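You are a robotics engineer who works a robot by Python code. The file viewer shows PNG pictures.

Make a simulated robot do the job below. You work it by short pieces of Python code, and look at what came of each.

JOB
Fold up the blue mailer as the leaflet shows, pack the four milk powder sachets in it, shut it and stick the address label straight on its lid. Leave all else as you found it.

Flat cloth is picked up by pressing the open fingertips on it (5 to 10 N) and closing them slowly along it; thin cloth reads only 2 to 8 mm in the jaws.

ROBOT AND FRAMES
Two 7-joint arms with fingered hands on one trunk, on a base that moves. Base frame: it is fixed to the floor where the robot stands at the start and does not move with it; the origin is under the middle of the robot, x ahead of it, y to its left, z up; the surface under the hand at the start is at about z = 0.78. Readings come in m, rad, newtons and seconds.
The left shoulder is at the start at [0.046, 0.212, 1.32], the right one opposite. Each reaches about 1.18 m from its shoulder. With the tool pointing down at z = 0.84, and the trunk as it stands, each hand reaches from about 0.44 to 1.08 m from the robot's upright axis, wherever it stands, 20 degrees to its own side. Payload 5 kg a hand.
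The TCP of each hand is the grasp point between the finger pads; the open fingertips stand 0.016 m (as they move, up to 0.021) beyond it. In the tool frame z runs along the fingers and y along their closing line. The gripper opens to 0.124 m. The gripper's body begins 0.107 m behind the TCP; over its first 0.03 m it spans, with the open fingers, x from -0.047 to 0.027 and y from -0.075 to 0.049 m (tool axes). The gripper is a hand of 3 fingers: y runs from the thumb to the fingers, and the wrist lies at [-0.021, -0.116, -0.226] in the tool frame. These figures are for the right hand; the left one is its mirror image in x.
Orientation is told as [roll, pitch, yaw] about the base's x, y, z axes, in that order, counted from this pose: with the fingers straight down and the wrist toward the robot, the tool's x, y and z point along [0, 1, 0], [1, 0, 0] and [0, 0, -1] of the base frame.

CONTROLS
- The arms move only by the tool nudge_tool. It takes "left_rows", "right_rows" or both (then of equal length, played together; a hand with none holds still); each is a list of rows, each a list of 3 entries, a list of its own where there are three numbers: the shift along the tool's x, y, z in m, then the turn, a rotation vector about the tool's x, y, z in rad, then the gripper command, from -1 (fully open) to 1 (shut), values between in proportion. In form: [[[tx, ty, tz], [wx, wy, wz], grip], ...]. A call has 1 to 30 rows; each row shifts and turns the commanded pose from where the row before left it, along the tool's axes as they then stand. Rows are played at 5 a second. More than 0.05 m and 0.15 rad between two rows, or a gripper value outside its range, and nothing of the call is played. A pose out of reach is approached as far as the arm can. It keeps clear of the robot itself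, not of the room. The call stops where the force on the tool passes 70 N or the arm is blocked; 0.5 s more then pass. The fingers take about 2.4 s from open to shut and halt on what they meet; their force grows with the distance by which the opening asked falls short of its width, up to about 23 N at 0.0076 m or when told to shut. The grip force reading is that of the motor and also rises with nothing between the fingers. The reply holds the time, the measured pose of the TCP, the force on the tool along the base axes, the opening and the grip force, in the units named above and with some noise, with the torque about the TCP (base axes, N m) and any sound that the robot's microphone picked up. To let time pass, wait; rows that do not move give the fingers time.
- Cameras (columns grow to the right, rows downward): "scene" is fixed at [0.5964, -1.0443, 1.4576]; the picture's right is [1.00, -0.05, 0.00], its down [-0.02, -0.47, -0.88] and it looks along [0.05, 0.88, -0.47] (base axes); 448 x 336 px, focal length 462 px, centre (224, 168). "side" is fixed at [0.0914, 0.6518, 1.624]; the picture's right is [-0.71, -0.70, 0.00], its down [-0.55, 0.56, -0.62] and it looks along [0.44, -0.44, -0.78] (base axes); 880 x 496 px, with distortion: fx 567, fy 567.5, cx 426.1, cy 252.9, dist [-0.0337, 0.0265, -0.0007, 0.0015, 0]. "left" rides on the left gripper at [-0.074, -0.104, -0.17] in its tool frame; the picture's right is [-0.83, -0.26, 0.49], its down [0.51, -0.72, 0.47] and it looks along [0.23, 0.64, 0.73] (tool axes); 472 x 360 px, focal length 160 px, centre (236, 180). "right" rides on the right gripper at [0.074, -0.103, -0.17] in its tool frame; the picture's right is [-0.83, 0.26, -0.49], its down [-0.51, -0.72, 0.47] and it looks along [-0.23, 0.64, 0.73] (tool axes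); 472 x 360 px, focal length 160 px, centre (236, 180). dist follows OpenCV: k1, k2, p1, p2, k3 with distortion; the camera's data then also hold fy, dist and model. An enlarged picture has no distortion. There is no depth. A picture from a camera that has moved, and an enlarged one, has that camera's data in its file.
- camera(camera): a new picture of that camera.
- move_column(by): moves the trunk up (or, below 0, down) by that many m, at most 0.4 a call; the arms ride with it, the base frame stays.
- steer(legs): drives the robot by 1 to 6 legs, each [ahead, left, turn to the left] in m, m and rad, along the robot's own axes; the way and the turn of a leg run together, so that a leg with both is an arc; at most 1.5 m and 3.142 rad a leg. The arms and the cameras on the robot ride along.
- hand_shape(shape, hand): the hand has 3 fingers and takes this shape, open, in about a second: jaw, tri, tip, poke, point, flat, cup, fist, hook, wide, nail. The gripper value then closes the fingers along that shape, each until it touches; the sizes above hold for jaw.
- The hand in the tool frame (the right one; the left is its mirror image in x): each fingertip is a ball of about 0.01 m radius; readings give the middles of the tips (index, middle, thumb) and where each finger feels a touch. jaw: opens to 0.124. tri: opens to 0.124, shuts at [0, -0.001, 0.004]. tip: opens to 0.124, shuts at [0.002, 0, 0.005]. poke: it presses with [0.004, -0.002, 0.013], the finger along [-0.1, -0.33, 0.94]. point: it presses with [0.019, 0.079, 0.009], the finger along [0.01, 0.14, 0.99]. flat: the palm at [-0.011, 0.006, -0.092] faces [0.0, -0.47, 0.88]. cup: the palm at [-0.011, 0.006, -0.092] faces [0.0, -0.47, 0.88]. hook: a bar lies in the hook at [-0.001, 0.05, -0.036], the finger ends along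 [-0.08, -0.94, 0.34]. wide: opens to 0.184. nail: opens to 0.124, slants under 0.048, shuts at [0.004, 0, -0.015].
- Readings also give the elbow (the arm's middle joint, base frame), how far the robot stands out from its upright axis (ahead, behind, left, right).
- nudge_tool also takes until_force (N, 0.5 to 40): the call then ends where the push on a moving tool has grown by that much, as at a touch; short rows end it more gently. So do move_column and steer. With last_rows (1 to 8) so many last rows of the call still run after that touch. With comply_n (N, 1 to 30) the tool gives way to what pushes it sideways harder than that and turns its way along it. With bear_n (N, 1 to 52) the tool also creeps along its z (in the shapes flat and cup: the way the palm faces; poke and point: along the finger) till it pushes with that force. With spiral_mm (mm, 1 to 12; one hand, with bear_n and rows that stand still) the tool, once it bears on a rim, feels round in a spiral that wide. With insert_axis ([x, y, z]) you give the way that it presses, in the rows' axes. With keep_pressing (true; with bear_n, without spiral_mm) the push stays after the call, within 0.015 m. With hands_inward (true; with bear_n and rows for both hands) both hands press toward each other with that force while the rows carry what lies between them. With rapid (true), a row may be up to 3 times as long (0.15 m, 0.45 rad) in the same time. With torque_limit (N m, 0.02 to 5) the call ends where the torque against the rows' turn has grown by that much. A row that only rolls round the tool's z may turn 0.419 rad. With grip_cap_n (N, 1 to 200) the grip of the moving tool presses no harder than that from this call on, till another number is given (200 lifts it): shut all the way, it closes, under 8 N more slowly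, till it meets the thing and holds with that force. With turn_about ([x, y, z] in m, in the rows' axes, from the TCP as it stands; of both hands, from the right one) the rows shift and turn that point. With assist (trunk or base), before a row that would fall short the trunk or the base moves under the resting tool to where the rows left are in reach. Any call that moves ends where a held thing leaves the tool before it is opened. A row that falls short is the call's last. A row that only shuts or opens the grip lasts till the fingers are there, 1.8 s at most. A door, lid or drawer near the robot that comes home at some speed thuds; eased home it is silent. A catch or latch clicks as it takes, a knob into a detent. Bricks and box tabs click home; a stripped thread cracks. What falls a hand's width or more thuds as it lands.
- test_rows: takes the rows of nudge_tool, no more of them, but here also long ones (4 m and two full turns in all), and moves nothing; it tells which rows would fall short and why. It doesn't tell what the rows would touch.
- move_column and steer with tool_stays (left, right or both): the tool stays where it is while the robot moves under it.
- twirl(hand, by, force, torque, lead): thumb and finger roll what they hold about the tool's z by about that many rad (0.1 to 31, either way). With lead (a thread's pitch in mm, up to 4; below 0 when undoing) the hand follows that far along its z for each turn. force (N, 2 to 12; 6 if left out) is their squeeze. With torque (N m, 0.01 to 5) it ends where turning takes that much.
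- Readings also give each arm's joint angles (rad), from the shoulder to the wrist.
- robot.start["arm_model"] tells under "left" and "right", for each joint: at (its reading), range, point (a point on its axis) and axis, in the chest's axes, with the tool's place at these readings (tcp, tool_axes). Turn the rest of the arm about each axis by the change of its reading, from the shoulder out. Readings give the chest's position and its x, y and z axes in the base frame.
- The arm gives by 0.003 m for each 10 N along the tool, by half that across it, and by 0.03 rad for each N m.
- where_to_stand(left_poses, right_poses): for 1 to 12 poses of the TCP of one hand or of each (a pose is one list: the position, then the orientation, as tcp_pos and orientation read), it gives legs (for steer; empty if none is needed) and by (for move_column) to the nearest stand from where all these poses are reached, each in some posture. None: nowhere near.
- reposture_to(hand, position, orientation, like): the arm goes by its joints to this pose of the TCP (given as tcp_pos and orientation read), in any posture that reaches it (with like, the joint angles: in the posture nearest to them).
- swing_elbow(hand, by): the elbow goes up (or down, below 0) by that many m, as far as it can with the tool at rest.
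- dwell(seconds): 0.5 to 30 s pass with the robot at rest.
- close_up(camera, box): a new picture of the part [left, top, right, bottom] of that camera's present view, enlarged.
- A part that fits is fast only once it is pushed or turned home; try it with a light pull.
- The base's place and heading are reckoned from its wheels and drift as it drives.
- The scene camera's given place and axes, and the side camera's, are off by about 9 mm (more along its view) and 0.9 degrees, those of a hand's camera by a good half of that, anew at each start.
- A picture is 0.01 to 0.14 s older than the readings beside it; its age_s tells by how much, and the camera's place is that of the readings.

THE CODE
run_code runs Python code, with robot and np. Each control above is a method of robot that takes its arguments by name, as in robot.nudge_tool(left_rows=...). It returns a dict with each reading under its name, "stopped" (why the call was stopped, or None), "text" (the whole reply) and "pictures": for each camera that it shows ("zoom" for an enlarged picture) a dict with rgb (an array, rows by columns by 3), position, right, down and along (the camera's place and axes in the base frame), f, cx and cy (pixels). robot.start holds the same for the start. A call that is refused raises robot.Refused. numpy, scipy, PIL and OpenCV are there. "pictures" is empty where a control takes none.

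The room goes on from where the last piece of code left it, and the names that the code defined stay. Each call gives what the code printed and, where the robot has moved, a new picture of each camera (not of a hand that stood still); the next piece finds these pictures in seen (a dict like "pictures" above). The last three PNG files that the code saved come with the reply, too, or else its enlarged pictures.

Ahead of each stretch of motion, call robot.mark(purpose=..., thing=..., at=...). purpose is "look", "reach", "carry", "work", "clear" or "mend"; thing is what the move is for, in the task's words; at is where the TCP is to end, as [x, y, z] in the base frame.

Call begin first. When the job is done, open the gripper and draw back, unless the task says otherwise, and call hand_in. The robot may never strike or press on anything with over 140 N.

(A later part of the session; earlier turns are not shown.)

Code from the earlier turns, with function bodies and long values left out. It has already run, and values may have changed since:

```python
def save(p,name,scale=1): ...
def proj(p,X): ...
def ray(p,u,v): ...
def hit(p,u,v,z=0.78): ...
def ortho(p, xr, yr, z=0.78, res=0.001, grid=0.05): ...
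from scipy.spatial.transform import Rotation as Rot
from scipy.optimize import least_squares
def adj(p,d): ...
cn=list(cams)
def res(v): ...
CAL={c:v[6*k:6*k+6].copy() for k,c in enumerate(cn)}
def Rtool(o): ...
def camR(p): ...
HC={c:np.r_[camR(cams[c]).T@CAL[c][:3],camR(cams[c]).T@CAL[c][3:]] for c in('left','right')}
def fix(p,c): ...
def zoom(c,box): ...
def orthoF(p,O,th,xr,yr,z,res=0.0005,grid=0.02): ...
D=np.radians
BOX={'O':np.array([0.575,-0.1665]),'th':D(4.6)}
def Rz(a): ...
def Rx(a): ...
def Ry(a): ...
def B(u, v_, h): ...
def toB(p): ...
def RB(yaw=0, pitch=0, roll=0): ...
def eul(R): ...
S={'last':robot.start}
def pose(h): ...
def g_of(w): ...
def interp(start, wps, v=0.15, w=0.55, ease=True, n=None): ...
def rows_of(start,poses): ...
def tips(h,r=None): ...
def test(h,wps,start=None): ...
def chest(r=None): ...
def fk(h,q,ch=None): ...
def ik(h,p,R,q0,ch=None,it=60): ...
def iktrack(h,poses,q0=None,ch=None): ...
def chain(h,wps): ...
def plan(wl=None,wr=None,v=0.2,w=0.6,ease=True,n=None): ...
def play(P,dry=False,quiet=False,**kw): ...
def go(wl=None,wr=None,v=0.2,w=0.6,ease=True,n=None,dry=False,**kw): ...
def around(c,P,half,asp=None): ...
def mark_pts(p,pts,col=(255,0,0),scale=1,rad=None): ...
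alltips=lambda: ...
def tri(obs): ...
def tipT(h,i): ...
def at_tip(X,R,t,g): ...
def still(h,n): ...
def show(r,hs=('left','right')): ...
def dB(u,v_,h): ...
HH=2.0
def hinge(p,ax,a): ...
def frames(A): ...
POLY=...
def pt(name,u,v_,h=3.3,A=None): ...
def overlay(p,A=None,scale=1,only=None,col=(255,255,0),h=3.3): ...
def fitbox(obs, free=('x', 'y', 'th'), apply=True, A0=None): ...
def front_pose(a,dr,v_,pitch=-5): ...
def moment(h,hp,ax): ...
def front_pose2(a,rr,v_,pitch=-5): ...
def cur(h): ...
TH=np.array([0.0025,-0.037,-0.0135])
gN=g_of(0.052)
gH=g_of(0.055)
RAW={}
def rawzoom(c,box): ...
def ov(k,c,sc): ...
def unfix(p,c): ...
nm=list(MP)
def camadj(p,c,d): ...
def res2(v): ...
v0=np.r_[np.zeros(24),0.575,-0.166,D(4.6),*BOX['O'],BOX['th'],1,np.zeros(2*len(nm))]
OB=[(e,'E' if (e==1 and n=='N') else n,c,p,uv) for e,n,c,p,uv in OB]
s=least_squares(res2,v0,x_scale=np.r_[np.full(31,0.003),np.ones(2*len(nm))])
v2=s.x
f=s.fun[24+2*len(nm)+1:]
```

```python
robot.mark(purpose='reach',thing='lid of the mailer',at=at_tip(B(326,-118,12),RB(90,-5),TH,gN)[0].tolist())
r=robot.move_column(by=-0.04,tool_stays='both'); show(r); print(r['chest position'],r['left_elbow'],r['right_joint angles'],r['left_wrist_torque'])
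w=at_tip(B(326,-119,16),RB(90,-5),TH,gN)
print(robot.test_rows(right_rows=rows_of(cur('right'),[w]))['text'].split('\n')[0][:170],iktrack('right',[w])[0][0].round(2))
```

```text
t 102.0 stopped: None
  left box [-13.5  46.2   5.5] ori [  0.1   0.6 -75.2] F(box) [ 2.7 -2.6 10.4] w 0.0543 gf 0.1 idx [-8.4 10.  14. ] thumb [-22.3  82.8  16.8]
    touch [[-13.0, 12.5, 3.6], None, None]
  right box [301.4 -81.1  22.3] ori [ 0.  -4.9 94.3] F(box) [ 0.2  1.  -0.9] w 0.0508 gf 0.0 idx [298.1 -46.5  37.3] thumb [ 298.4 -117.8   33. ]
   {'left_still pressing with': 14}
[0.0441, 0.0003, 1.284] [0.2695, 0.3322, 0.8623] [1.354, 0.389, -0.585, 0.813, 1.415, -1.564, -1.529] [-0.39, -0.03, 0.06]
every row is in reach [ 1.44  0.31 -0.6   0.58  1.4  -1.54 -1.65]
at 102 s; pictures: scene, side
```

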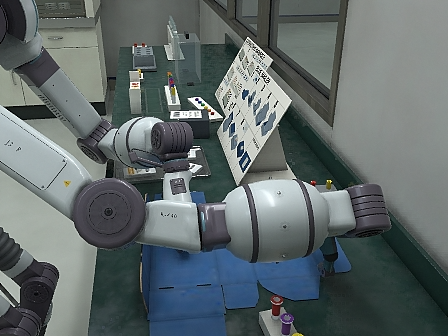

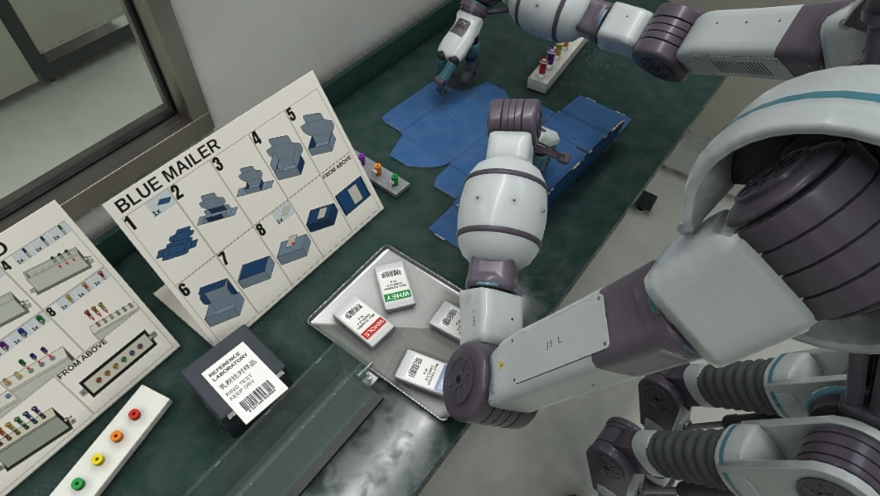

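```python
r=robot.swing_elbow(hand='left',by=0.09); show(r,('left',)); print(r['left_elbow'],r['left_joint angles'])
r=robot.nudge_tool(left_rows=[[[0,0,0],[D(-1),0,0],gH]]*2+still('left',2),bear_n=20,keep_pressing=True); show(r,('left',)); print(r['left_wrist_torque'])
Rs=RB(90,-5)
r=go(None,[at_tip(B(320,-120,24),Rs,TH,gN),at_tip(B(326,-119,14),Rs,TH,gN)],v=0.05)
r=robot.nudge_tool(right_rows=still('right',4),bear_n=3); show(r,('right',))
z3=around('right',tips('right')[2],50); save(overlay(z3,scale=2),'c.png')
z2=around('side',tips('right')[2],60); save(overlay(z2,scale=1.3),'b.png')
```

```text
t 103.3 stopped: None
  left box [-13.8  44.9   6.1] ori [  0.2   0.6 -75.3] F(box) [ 2.1 -0.3 14.7] w 0.0543 gf 0.1 idx [-9.8  9.2 14.8] thumb [-22.6  81.5  17.4]
    touch [[-14.1, 10.5, 3.8], None, None]
[0.3539, 0.4084, 0.9494] [1.119, 0.492, -1.164, 1.974, 0.89, -1.129, -0.077]
t 104.6 stopped: None
  left box [-14.   45.4   5.2] ori [  0.3  -1.1 -75.2] F(box) [ 0.4  0.1 21.6] w 0.0543 gf 0.0 idx [-9.9  9.5 15.2] thumb [-21.6  81.4  15.6]
    touch [[-12.5, 9.4, 3.4], None, [-17.2, 77.6, 3.2]]
   {'left_mean force': [0.02, 0.79, 20.51], 'left_still pressing with': 20, 'right_mean force': [0.07, 0.01, 0.0]}
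[-0.05, 0.04, -0.03]
t 107.0 stopped: None
  right box [328.7 -82.4   3.6] ori [ 0.  -4.9 94.3] F(box) [ 0.1  0.2 -0.5] w 0.0508 gf 0.1 idx [325.4 -47.7  18.6] thumb [ 325.7 -119.    14.3]
   {'left_still pressing with': 20}
t 108.3 stopped: None
  right box [329.4 -80.5   0.4] ori [-0.2 -4.8 94.3] F(box) [-1.2 -0.4  4.7] w 0.0514 gf 0.0 idx [326.1 -45.9  15.4] thumb [ 326.6 -117.7   10.7]
    touch [None, None, [332.8, -110.0, 0.3]]
   {'left_mean force': [-0.37, 1.88, 19.05], 'left_still pressing with': 20, 'right_mean force': [-0.35, -0.37, 1.57]}
at 108 s; pictures: scene, right, side, c.png, b.png
```

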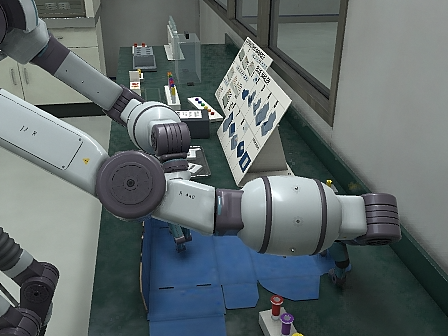

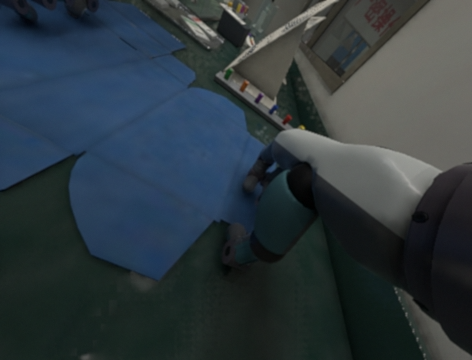

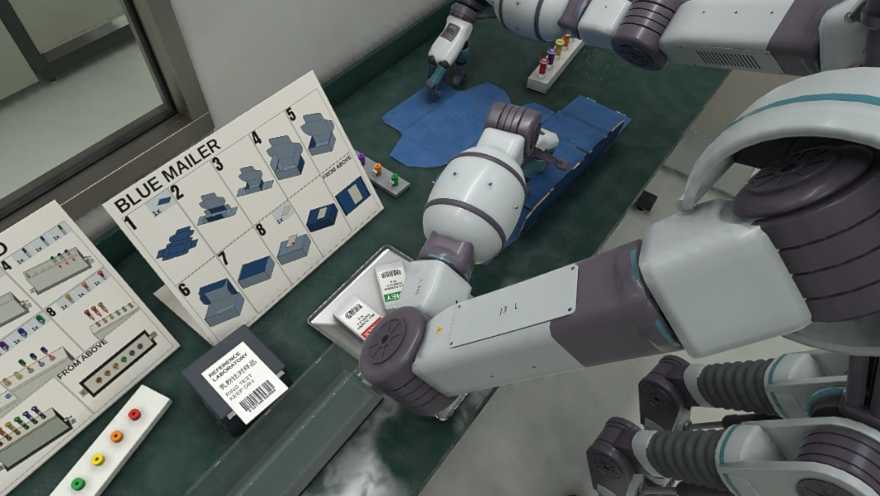

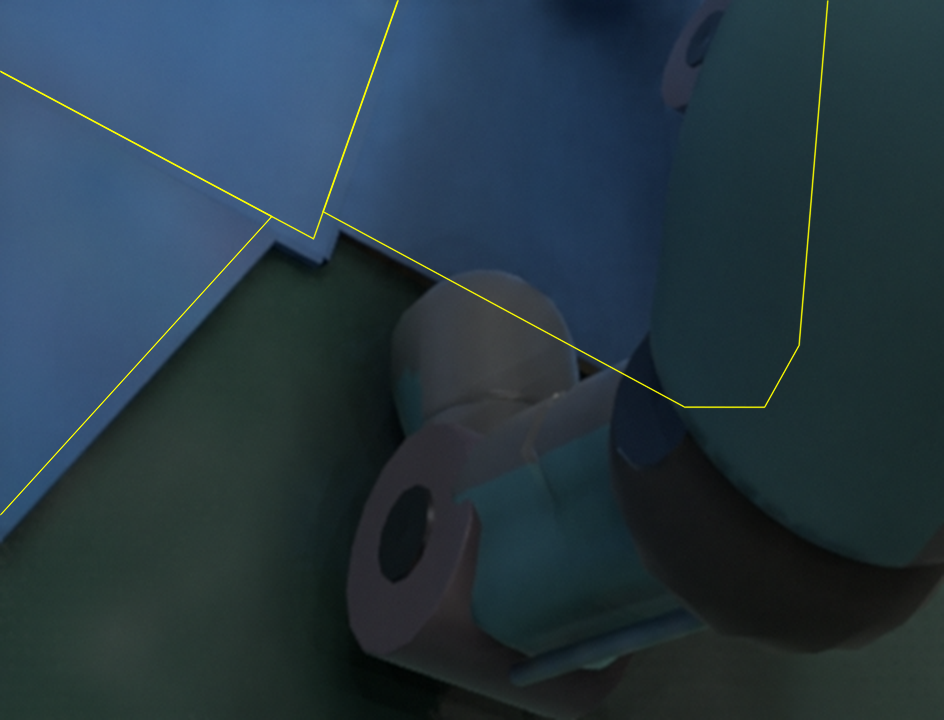

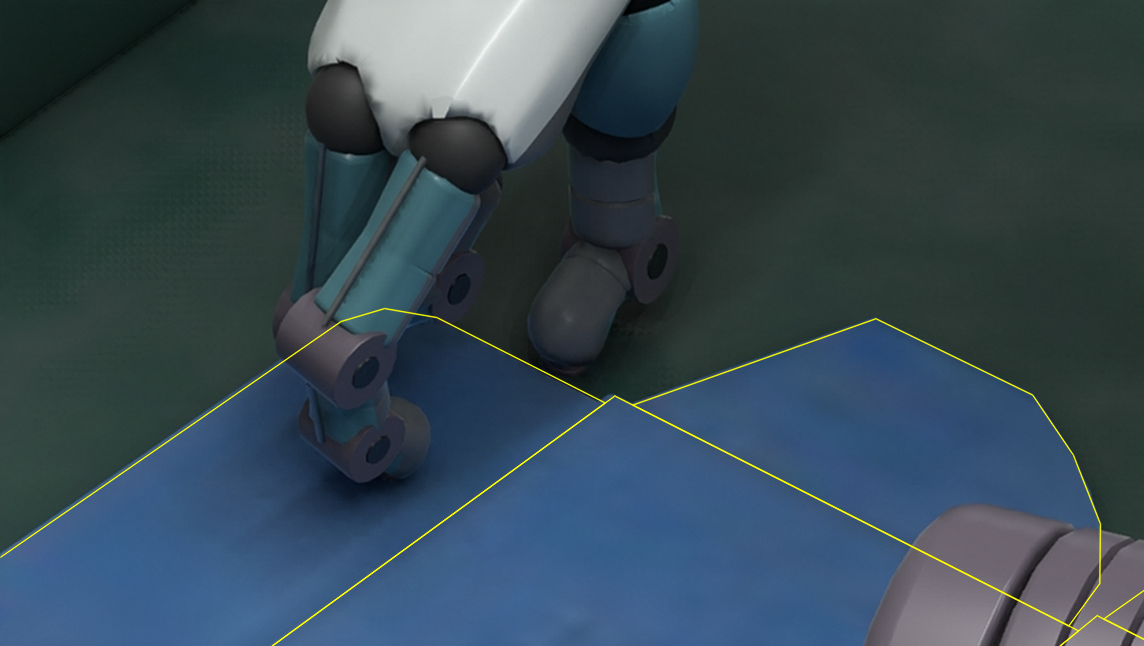

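```python
p,R=pose('right')
robot.mark(purpose='work',thing='lid of the mailer',at=(p+dB(0,10,0)).tolist())
rows=rows_of((p,R),interp((p,R,gN),[(p+dB(0,11,0),R,gN)],n=8,ease=False))
r=robot.nudge_tool(right_rows=rows,bear_n=3.5); show(r); print(r['left_wrist_torque'])
z3=around('right',tips('right')[2],50); save(overlay(z3,scale=2),'c.png')
z2=around('side',tips('right')[2],60); save(overlay(z2,scale=1.3),'b.png')
```

```text
t 110.4 stopped: None
  left box [-14.5  46.8   4.7] ori [  0.2  -0.9 -75.5] F(box) [ 0.5 -0.2 20.2] w 0.0543 gf 0.1 idx [-10.    9.9  13.9] thumb [-21.4  82.2  14.7]
    touch [[-14.5, 11.4, 2.8], None, [-16.2, 78.2, 3.1]]
  right box [328.7 -71.1   3.4] ori [-0.2 -4.7 94.3] F(box) [ 1.2 -3.9  2.5] w 0.0518 gf 0.1 idx [325.3 -36.4  18.3] thumb [ 327.2 -110.1   13.3]
    touch [None, None, [331.2, -103.2, 1.8]]
   {'left_still pressing with': 20}
[-0.05, 0.02, -0.13]
at 110 s; pictures: scene, right, side, c.png, b.png
```

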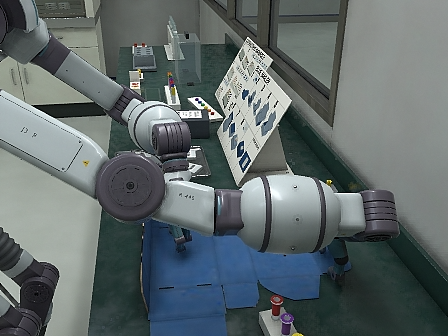

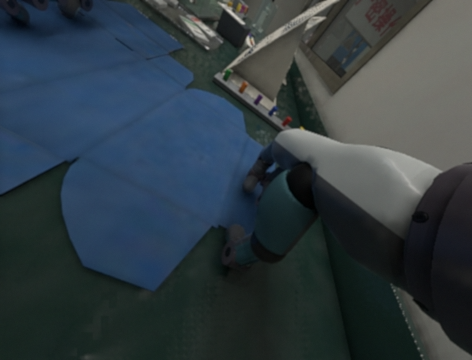

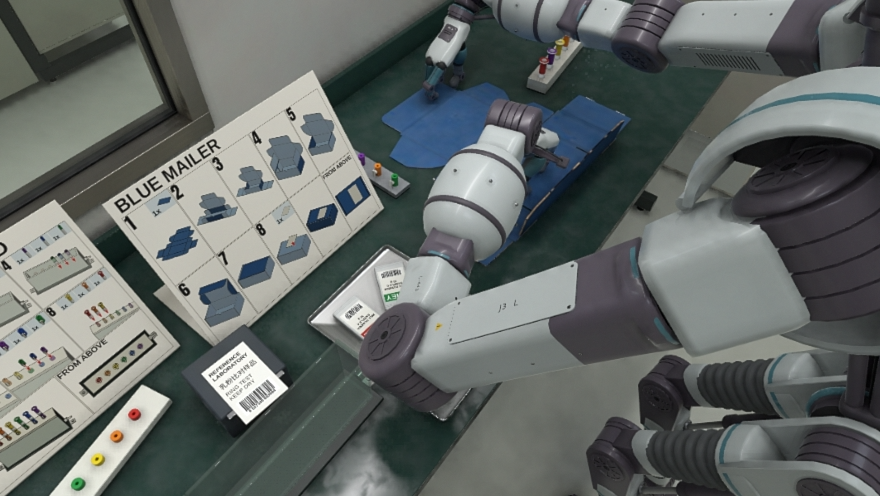

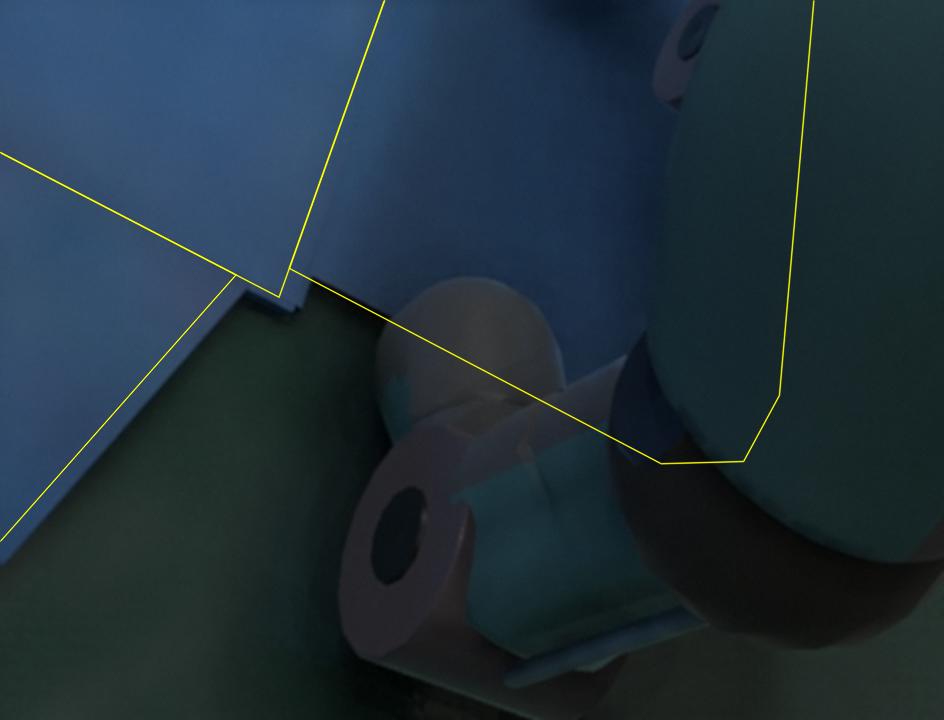

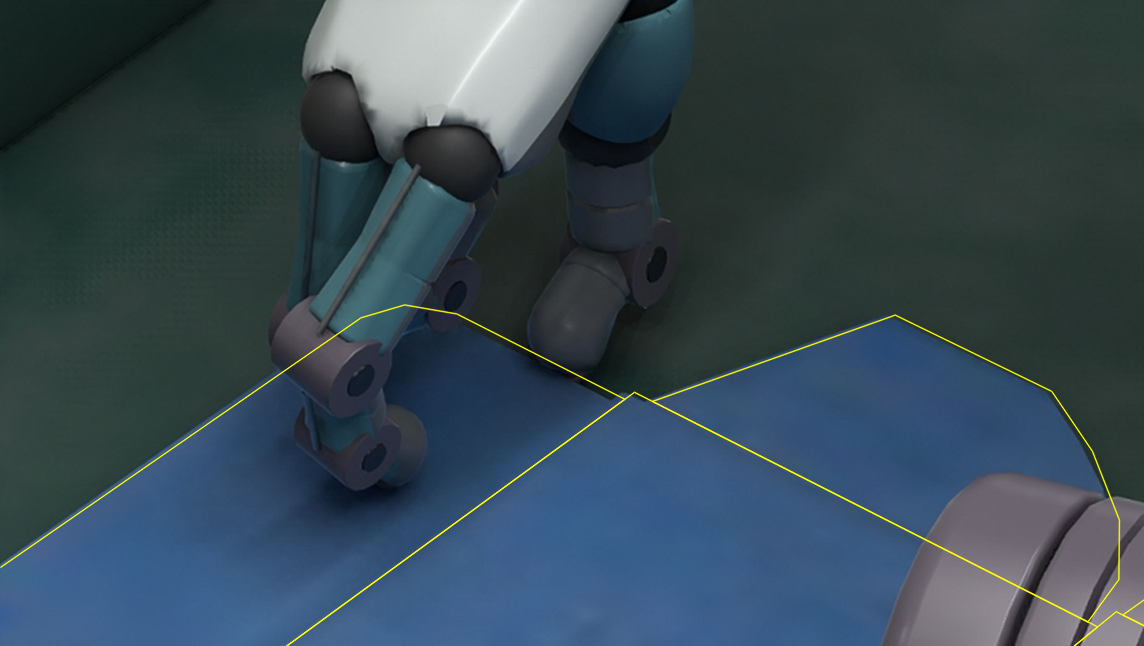

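```python
C0=cur('right'); print(toB(C0[0]))
def about_back(C,a,roll,dv=0,dd=0):
    # thumb contact turned by a about the back crease; hand turned by roll
    p,R,g=C; ax=Rz(BOX['th'])@np.array([0,-1.,0]); H=B(76.5,0,2)
    tl=TH+np.array([-0.004,0.007,0.010]); X=p+R@tl+dB(dd,dv,0)
    X2=H+Rot.from_rotvec(ax*D(a)).apply(X-H); R2=Rot.from_rotvec(ax*D(roll)).as_matrix()@R
    return (X2-R2@tl,R2,g)
wps=[about_back(C0,1.5,2,1),about_back(C0,3.5,5,2),about_back(C0,6.5,9,3)]
robot.mark(purpose='work',thing='lid of the mailer',at=wps[-1][0].tolist())
r=go(None,wps,n=6,ease=False); show(r,('left',))
z3=around('right',tips('right')[2],70); save(overlay(z3,{'b':6},scale=2),'c.png')
z2=zoom('side',[370,60,560,180]); save(overlay(z2,{'b':6},scale=1.3),'b.png')
```

```text
[328.51874878 -70.51263605   2.60528318]
t 112.2 stopped: None
  right box [326.4 -65.2  28.5] ori [-8.9 -5.2 95.1] F(box) [-0.1  0.5 -0.1] w 0.0511 gf 0.1 idx [320.8 -30.6  43. ] thumb [ 321.6 -102.7   38. ]
   {'left_still pressing with': 20}
t 112.2 stopped: None
  left box [-14.2  47.    4.3] ori [  0.1  -1.5 -75.3] F(box) [ 0.8 -0.1 18.8] w 0.0544 gf 0.0 idx [-9.1 11.2 14.3] thumb [-23.1  85.6  14.5]
    touch [[-13.5, 11.4, 2.5], None, [-18.4, 80.1, 2.5]]
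   {'left_still pressing with': 20}
at 112 s; pictures: scene, right, side, c.png, b.png
```

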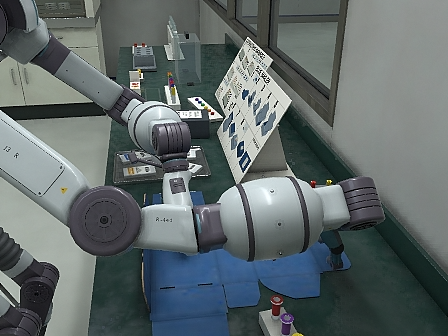

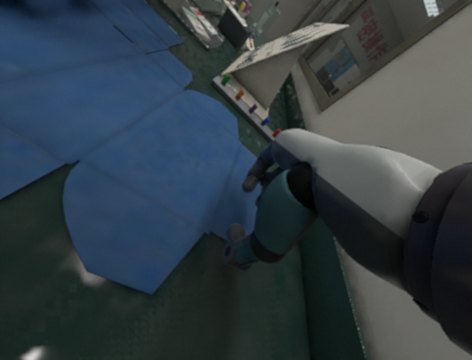

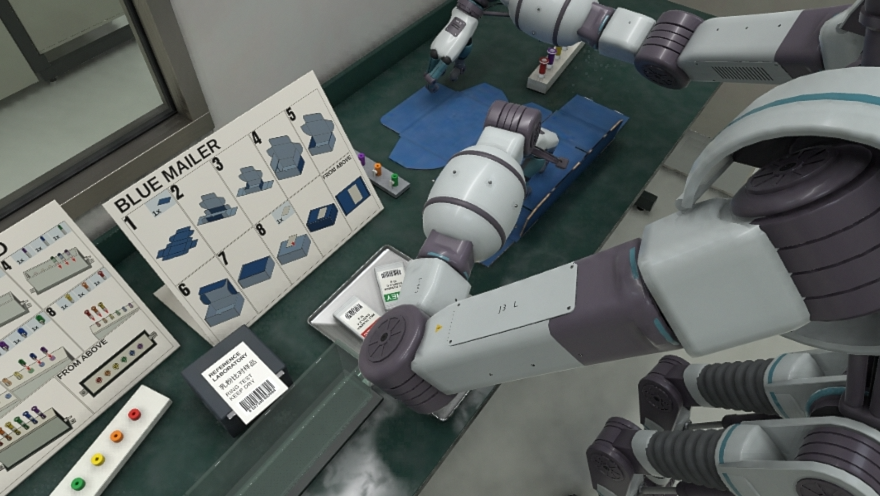

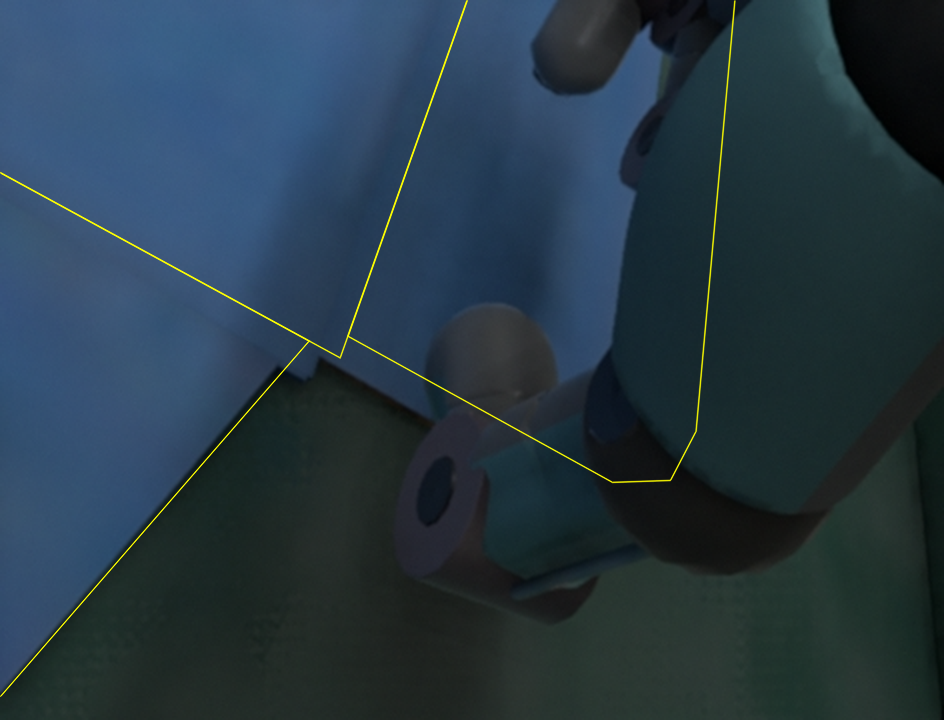

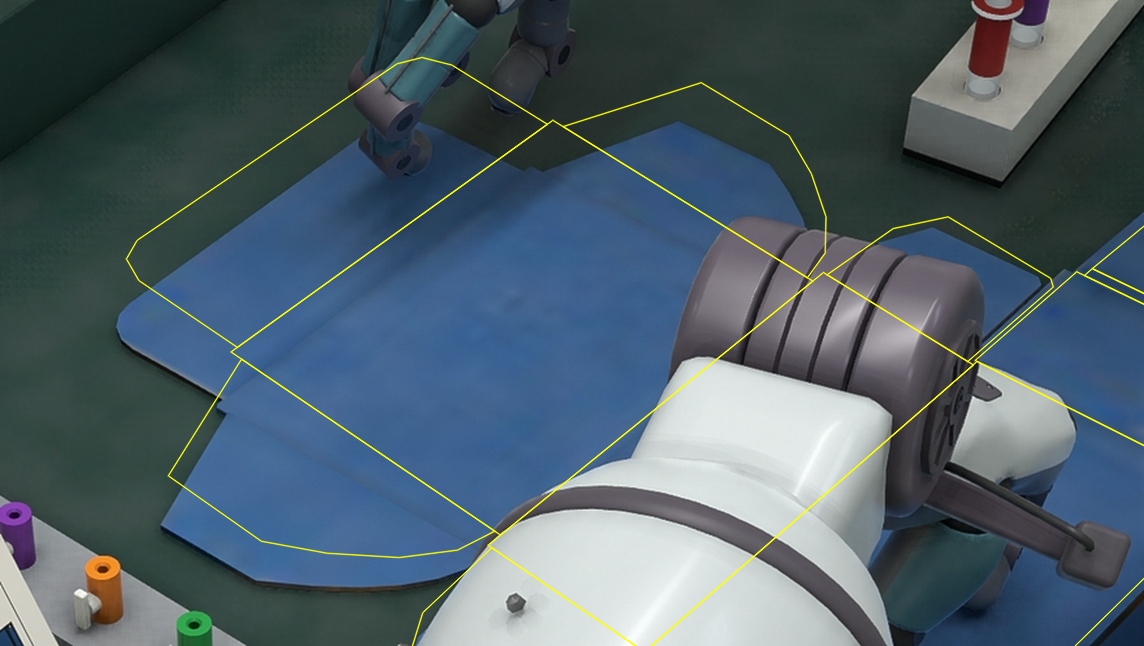

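```python
SC=1.005
for n in POLY: POLY[n]=[(a*SC,b*SC) for a,b in POLY[n]]
def frames(A):
    T={'floor':np.eye(4)}; k=SC
    T['f']=hinge((-76*k,0,HH),(0,1,0),A['f']); T['b']=hinge((76*k,0,HH),(0,-1,0),A['b'])
    T['lid']=T['b']@hinge((157*k,0,HH),(0,-1,0),A['lid']); T['tuck']=T['lid']@hinge((305*k,0,HH),(0,-1,0),A['tuck'])
    for n,s_ in(('L',1),('R',-1)):
        T['ef'+n]=T['f']@hinge((0,117*k*s_,HH),(s_,0,0),A['ef'+n]); T['eb'+n]=T['b']@hinge((0,117*k*s_,HH),(s_,0,0),A['eb'+n])
        T['d'+n]=T['lid']@hinge((0,109*k*s_,HH),(s_,0,0),A['d'+n])
        T['s'+n]=hinge((0,120*k*s_,HH),(s_,0,0),A['s'+n]); T['s1'+n]=T['s'+n]@hinge((0,201.5*k*s_,HH),(s_,0,0),A['s1'+n]); T['s2'+n]=T['s1'+n]@hinge((0,208*k*s_,HH),(s_,0,0),A['s2'+n])
    return T
def M(u,v_,h=2.8): return (u*SC,v_*SC,h)
z1=zoom('scene',[110,170,380,335])
fitbox([(z2,1.3,'dL',M(274,181),(161,525)),(z2,1.3,'dR',M(274,-181),(680,122)),(z2,1.3,'lid',M(305,109),(217,407)),(z2,1.3,'lid',M(305,-109),(531,168)),(z3,2,'lid',M(305,-109),(307,377)),(z2,1.3,'sR',M(77,-201.5),(1064,270)),(z2,1.3,'ebR',M(139,-189),(934,228))])
save(overlay(z1,scale=2.4),'a.png'); save(overlay(z2,scale=1.3),'b.png'); save(overlay(z3,scale=2),'c.png'); show(S['last'])
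```

```text
fit {'x': 0.2, 'y': 0.9, 'th': 1.2} res mm [-0.6 -0.  -0.8 -0.3  0.7 -0.8  0.3 -0.4 -1.2 -0.9  0.5 -0.2 -0.9 -0.2] O [ 0.5468 -0.1554] th 5.25
t 112.2 stopped: None
  left box [-13.5  46.4   4.3] ori [  0.1  -1.5 -75.3] F(box) [ 0.8 -0.1 18.8] w 0.0544 gf 0.0 idx [-9.1 10.5 14.3] thumb [-21.6  85.2  14.5]
    touch [[-13.5, 10.8, 2.5], None, [-17.1, 79.5, 2.5]]
  right box [324.8 -72.7  28.5] ori [-8.9 -5.2 95.1] F(box) [-0.1  0.5 -0.1] w 0.0511 gf 0.1 idx [319.8 -38.1  43. ] thumb [ 319.2 -110.2   38. ]
   {'left_still pressing with': 20}
at 112 s; pictures: a.png, b.png, c.png
```

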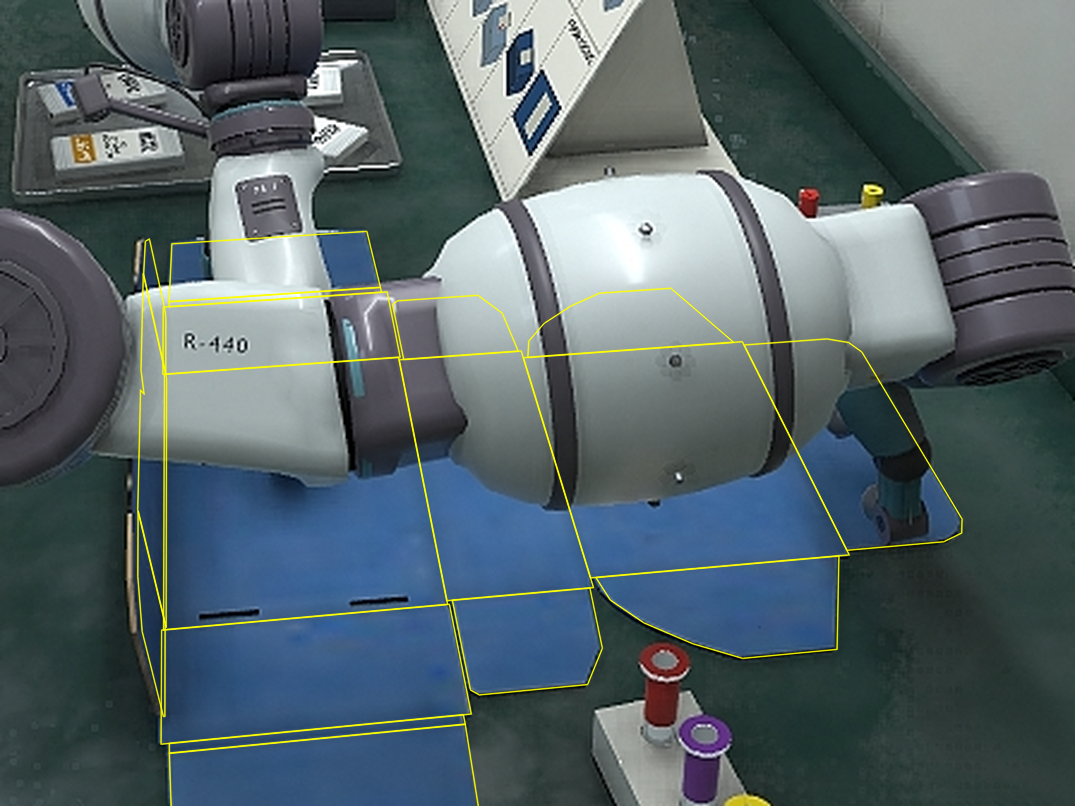

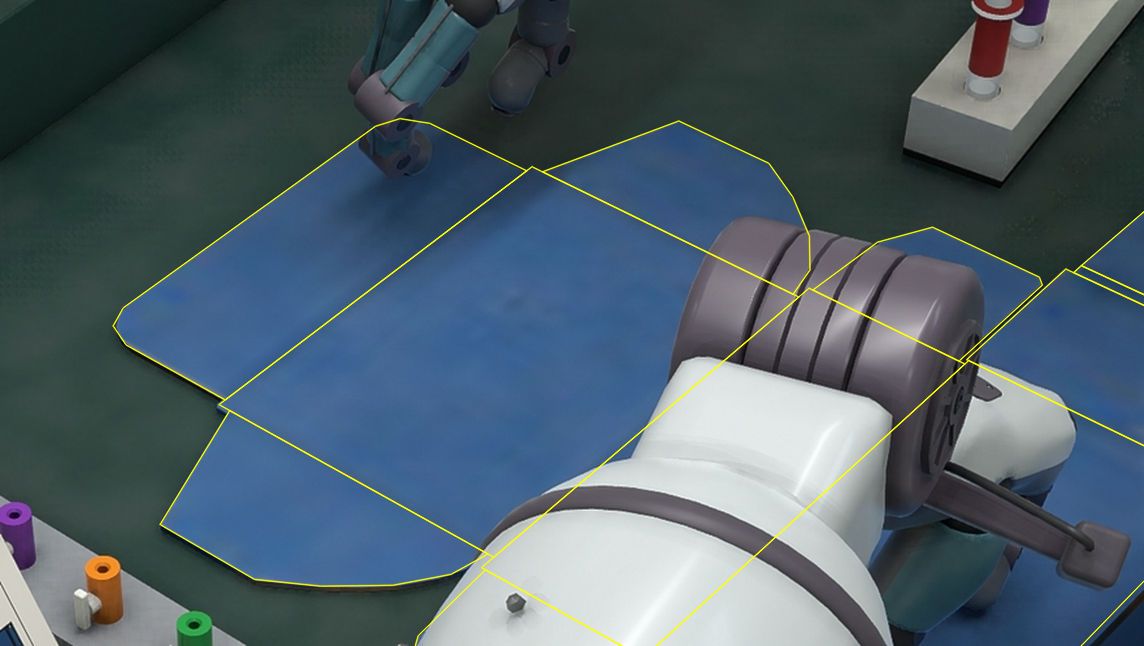

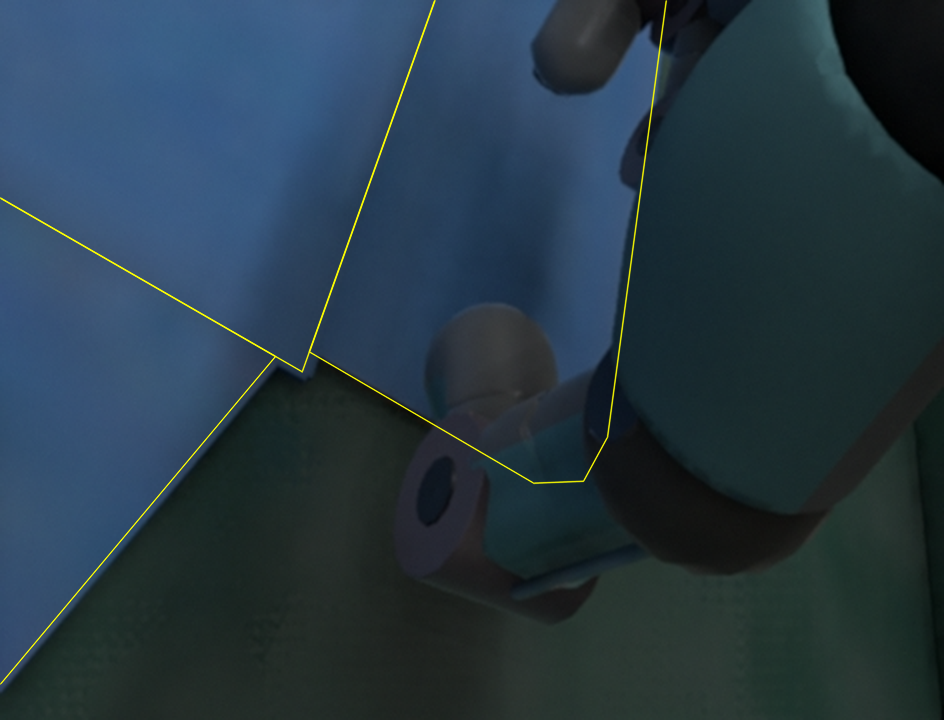

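```python
Rs=RB(90,-5)
robot.mark(purpose='mend',thing='lid of the mailer',at=at_tip(B(326,-110,12),Rs,TH,gN)[0].tolist())
r=robot.nudge_tool(left_rows=still('left',4),bear_n=38,keep_pressing=True); show(r,('left',))
r=go(None,[at_tip(B(324,-118,26),RB(90,-5,-3),TH,gN),at_tip(B(326,-118,13),Rs,TH,gN)],v=0.05)
p,R=pose('right')
rows=still('right',3)+rows_of((p,R),interp((p,R,gN),[(p+dB(0,12,0),R,gN)],n=8,ease=False))
r=robot.nudge_tool(right_rows=rows,bear_n=4.5); show(r); print(r['left_wrist_torque'])
z3=around('right',tips('right')[2],50); save(overlay(z3,scale=2),'c.png')
z2=around('side',tips('right')[2],60); save(overlay(z2,scale=1.3),'b.png')
```

```text
t 113.5 stopped: None
  left box [-12.7  46.1   3.1] ori [  0.3  -2.2 -75. ] F(box) [-0.6  4.7 37.1] w 0.0529 gf 0.1 idx [-9.   9.8 14.7] thumb [-20.5  83.   15.1]
    touch [[-12.8, 10.6, 3.6], None, [-13.7, 77.6, 3.7]]
   {'left_mean force': [0.13, 4.36, 32.88], 'left_still pressing with': 38, 'right_mean force': [0.24, -0.14, 0.0]}
t 115.7 stopped: None
  right box [329.6 -82.8   3. ] ori [-0.1 -4.8 95. ] F(box) [-0.  -0.5 -0.3] w 0.0511 gf 0.1 idx [326.5 -48.1  18. ] thumb [ 326.  -120.3   13.4]
   {'left_still pressing with': 38}
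t 118.3 stopped: None
  left box [-13.4  45.2   4.5] ori [  0.1  -2.9 -75.3] F(box) [ 2.   8.6 36.7] w 0.0537 gf 0.1 idx [-9.3  8.5 15.5] thumb [-19.3  82.9  15.7]
    touch [[-13.3, 10.0, 4.2], None, [-13.8, 76.1, 4.6]]
  right box [329.9 -72.8   1.4] ori [-0.4 -4.4 94.9] F(box) [ 1.1 -5.   6. ] w 0.0518 gf 0.1 idx [326.8 -38.   16.1] thumb [ 328.1 -113.    10. ]
    touch [None, None, [332.5, -106.0, -1.2]]
   {'left_still pressing with': 38}
[-0.96, -0.08, -0.04]
at 118 s; pictures: scene, right, side, c.png, b.png
```

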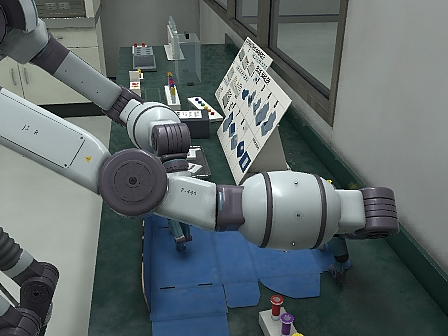

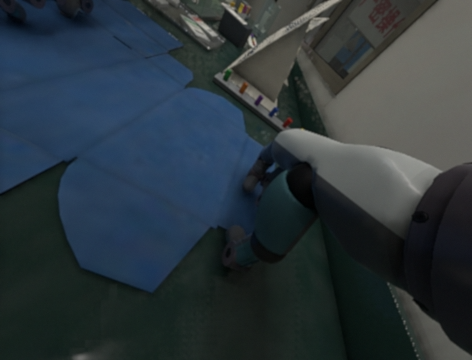

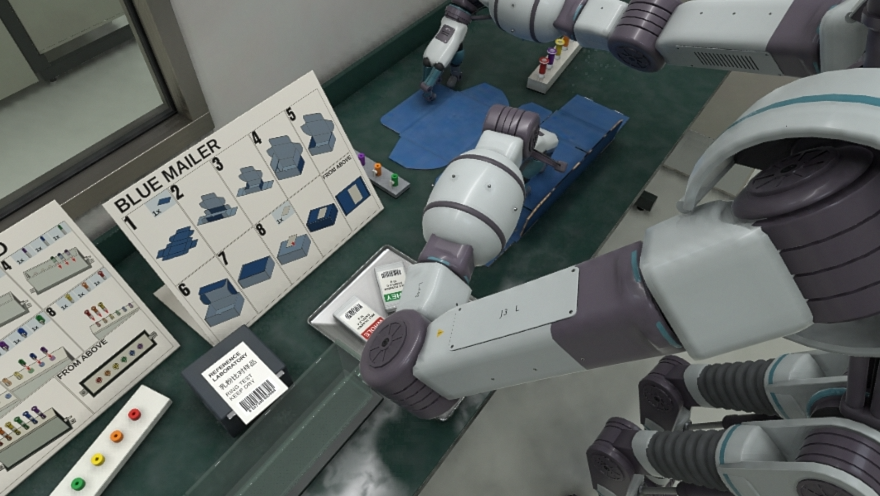

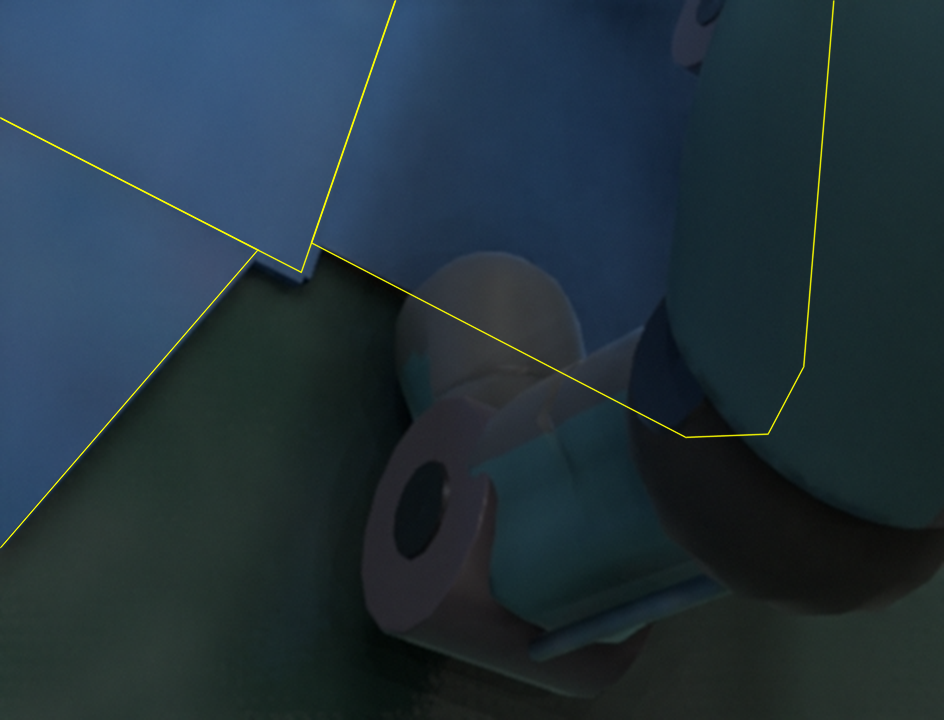

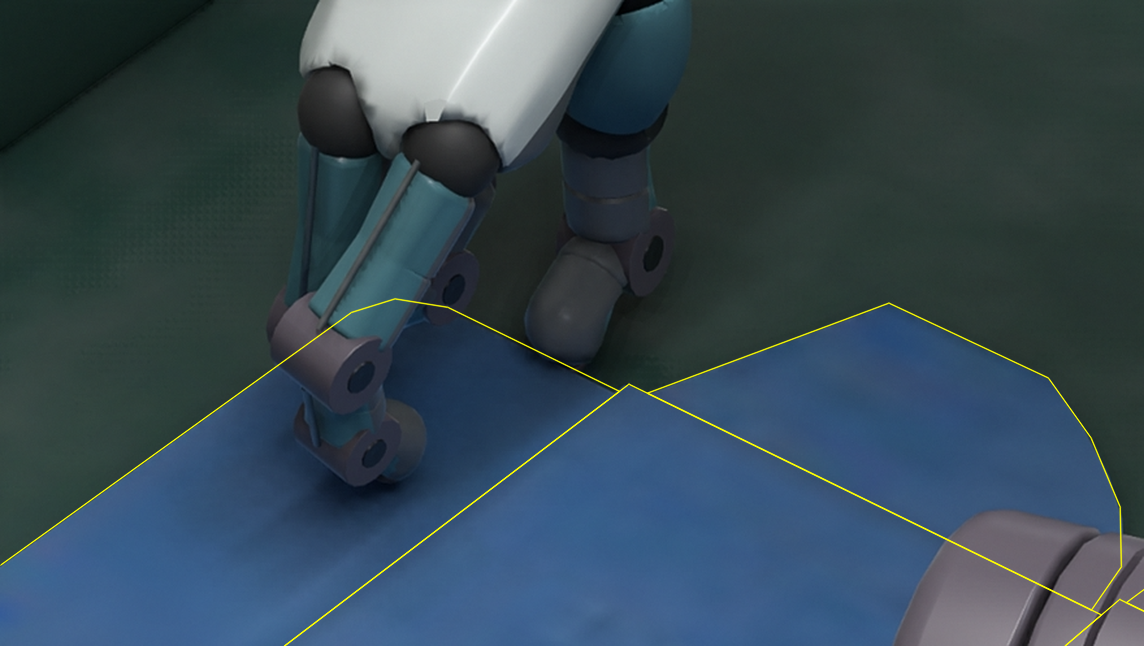

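```python
p,R=pose('right')
rows=rows_of((p,R),interp((p,R,gN),[(p+dB(0,3,0),R,gN)],n=3,ease=False))
r=robot.nudge_tool(right_rows=rows,bear_n=4.5); show(r,('right',))
z2a=around('side',tips('right')[2],40)
C0=cur('right'); print(toB(C0[0]))
wps=[about_back(C0,1.5,1.5,0),about_back(C0,3,3.5,0)]
robot.mark(purpose='work',thing='lid of the mailer',at=wps[-1][0].tolist())
r=go(None,wps,n=4,ease=False)
z2=around('side',tips('right')[2],40); save(np.vstack([overlay(z2a,scale=1),overlay(z2,{'b':2.5},scale=1)]),'b.png')
```

```text
t 119.2 stopped: None
  right box [329.8 -69.4   2.4] ori [-0.4 -4.5 95.2] F(box) [ 3.5 -6.3  1.1] w 0.0517 gf 0.0 idx [326.5 -34.6  17.2] thumb [ 327.1 -108.2   12.4]
    touch [None, None, [332.5, -101.3, 1.0]]
   {'left_still pressing with': 38}
[329.25363257 -68.38028171   1.99987249]
t 120.5 stopped: None
  right box [329.5 -68.4  13.3] ori [-3.6 -4.6 95.3] F(box) [ 0.9 -4.2  0.2] w 0.0517 gf 0.0 idx [325.5 -33.7  27.9] thumb [ 325.7 -106.5   22.9]
    touch [None, None, [331.1, -98.3, 13.0]]
   {'left_still pressing with': 38}
at 120 s; pictures: scene, right, side, b.png
```

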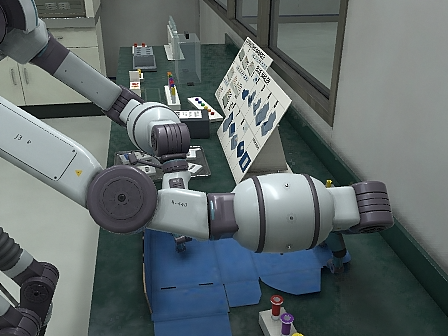

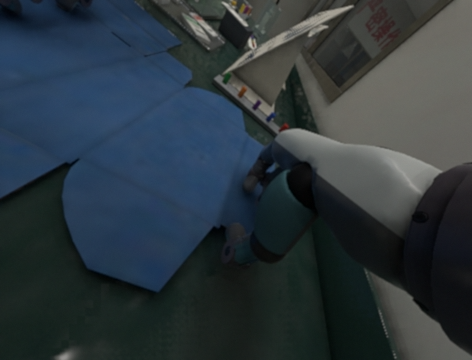

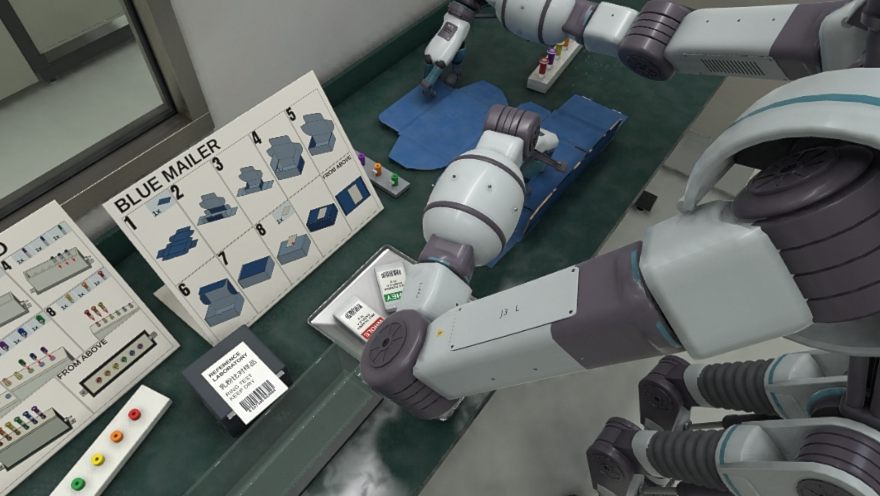

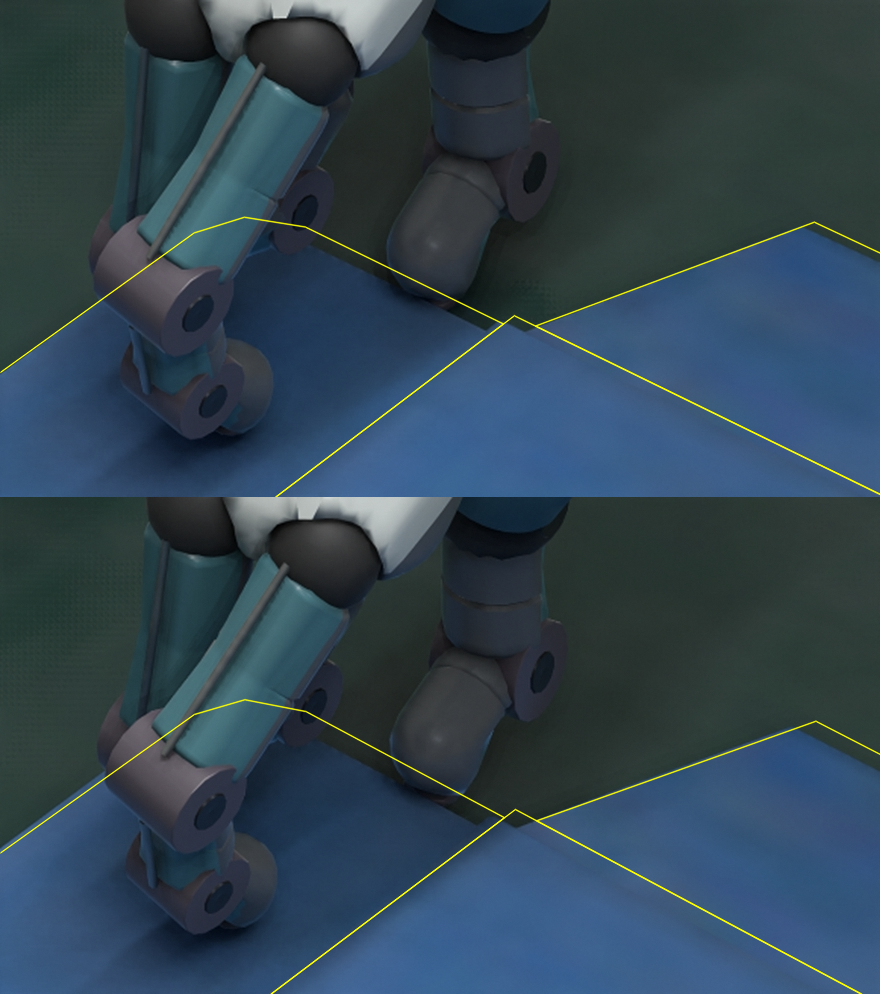

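```python
wps=[about_back(C0,a,ro,dv) for a,ro,dv in((6,7,0.8),(11,13,1.8),(18,21,2.6),(25,29,3.0))]
robot.mark(purpose='work',thing='lid of the mailer',at=wps[-1][0].tolist())
r=go(None,wps,n=10); show(r,('left',))
z1=zoom('scene',[110,130,400,335]); save(overlay(z1,{'b':25},scale=2.4),'a.png')
z2=zoom('side',[370,40,600,190]); save(overlay(z2,{'b':25},scale=1.3),'b.png')
print(r['right_joint angles'],r['right_elbow'])
```

```text
t 123.0 stopped: None
  right box [305.5 -64.6 108. ] ori [-29.5  -4.   97.5] F(box) [ 0.2  1.  -0.7] w 0.051 gf 0.1 idx [295.5 -29.9 119.4] thumb [ 298.  -102.7  115.1]
   {'left_still pressing with': 38}
t 123.0 stopped: None
  left box [-13.6  44.8   4.6] ori [  0.1  -3.  -75.4] F(box) [ 0.4  4.1 38.1] w 0.0533 gf 0.1 idx [-9.   6.1 15.5] thumb [-21.3  87.4  16.3]
    touch [[-13.5, 8.0, 4.2], None, [-17.2, 82.4, 3.3]]
   {'left_still pressing with': 38}
[1.136, 0.515, -0.442, 1.379, 1.349, -1.299, -1.559] [0.3658, -0.4338, 0.9773]
at 123 s; pictures: scene, right, side, a.png, b.png
```

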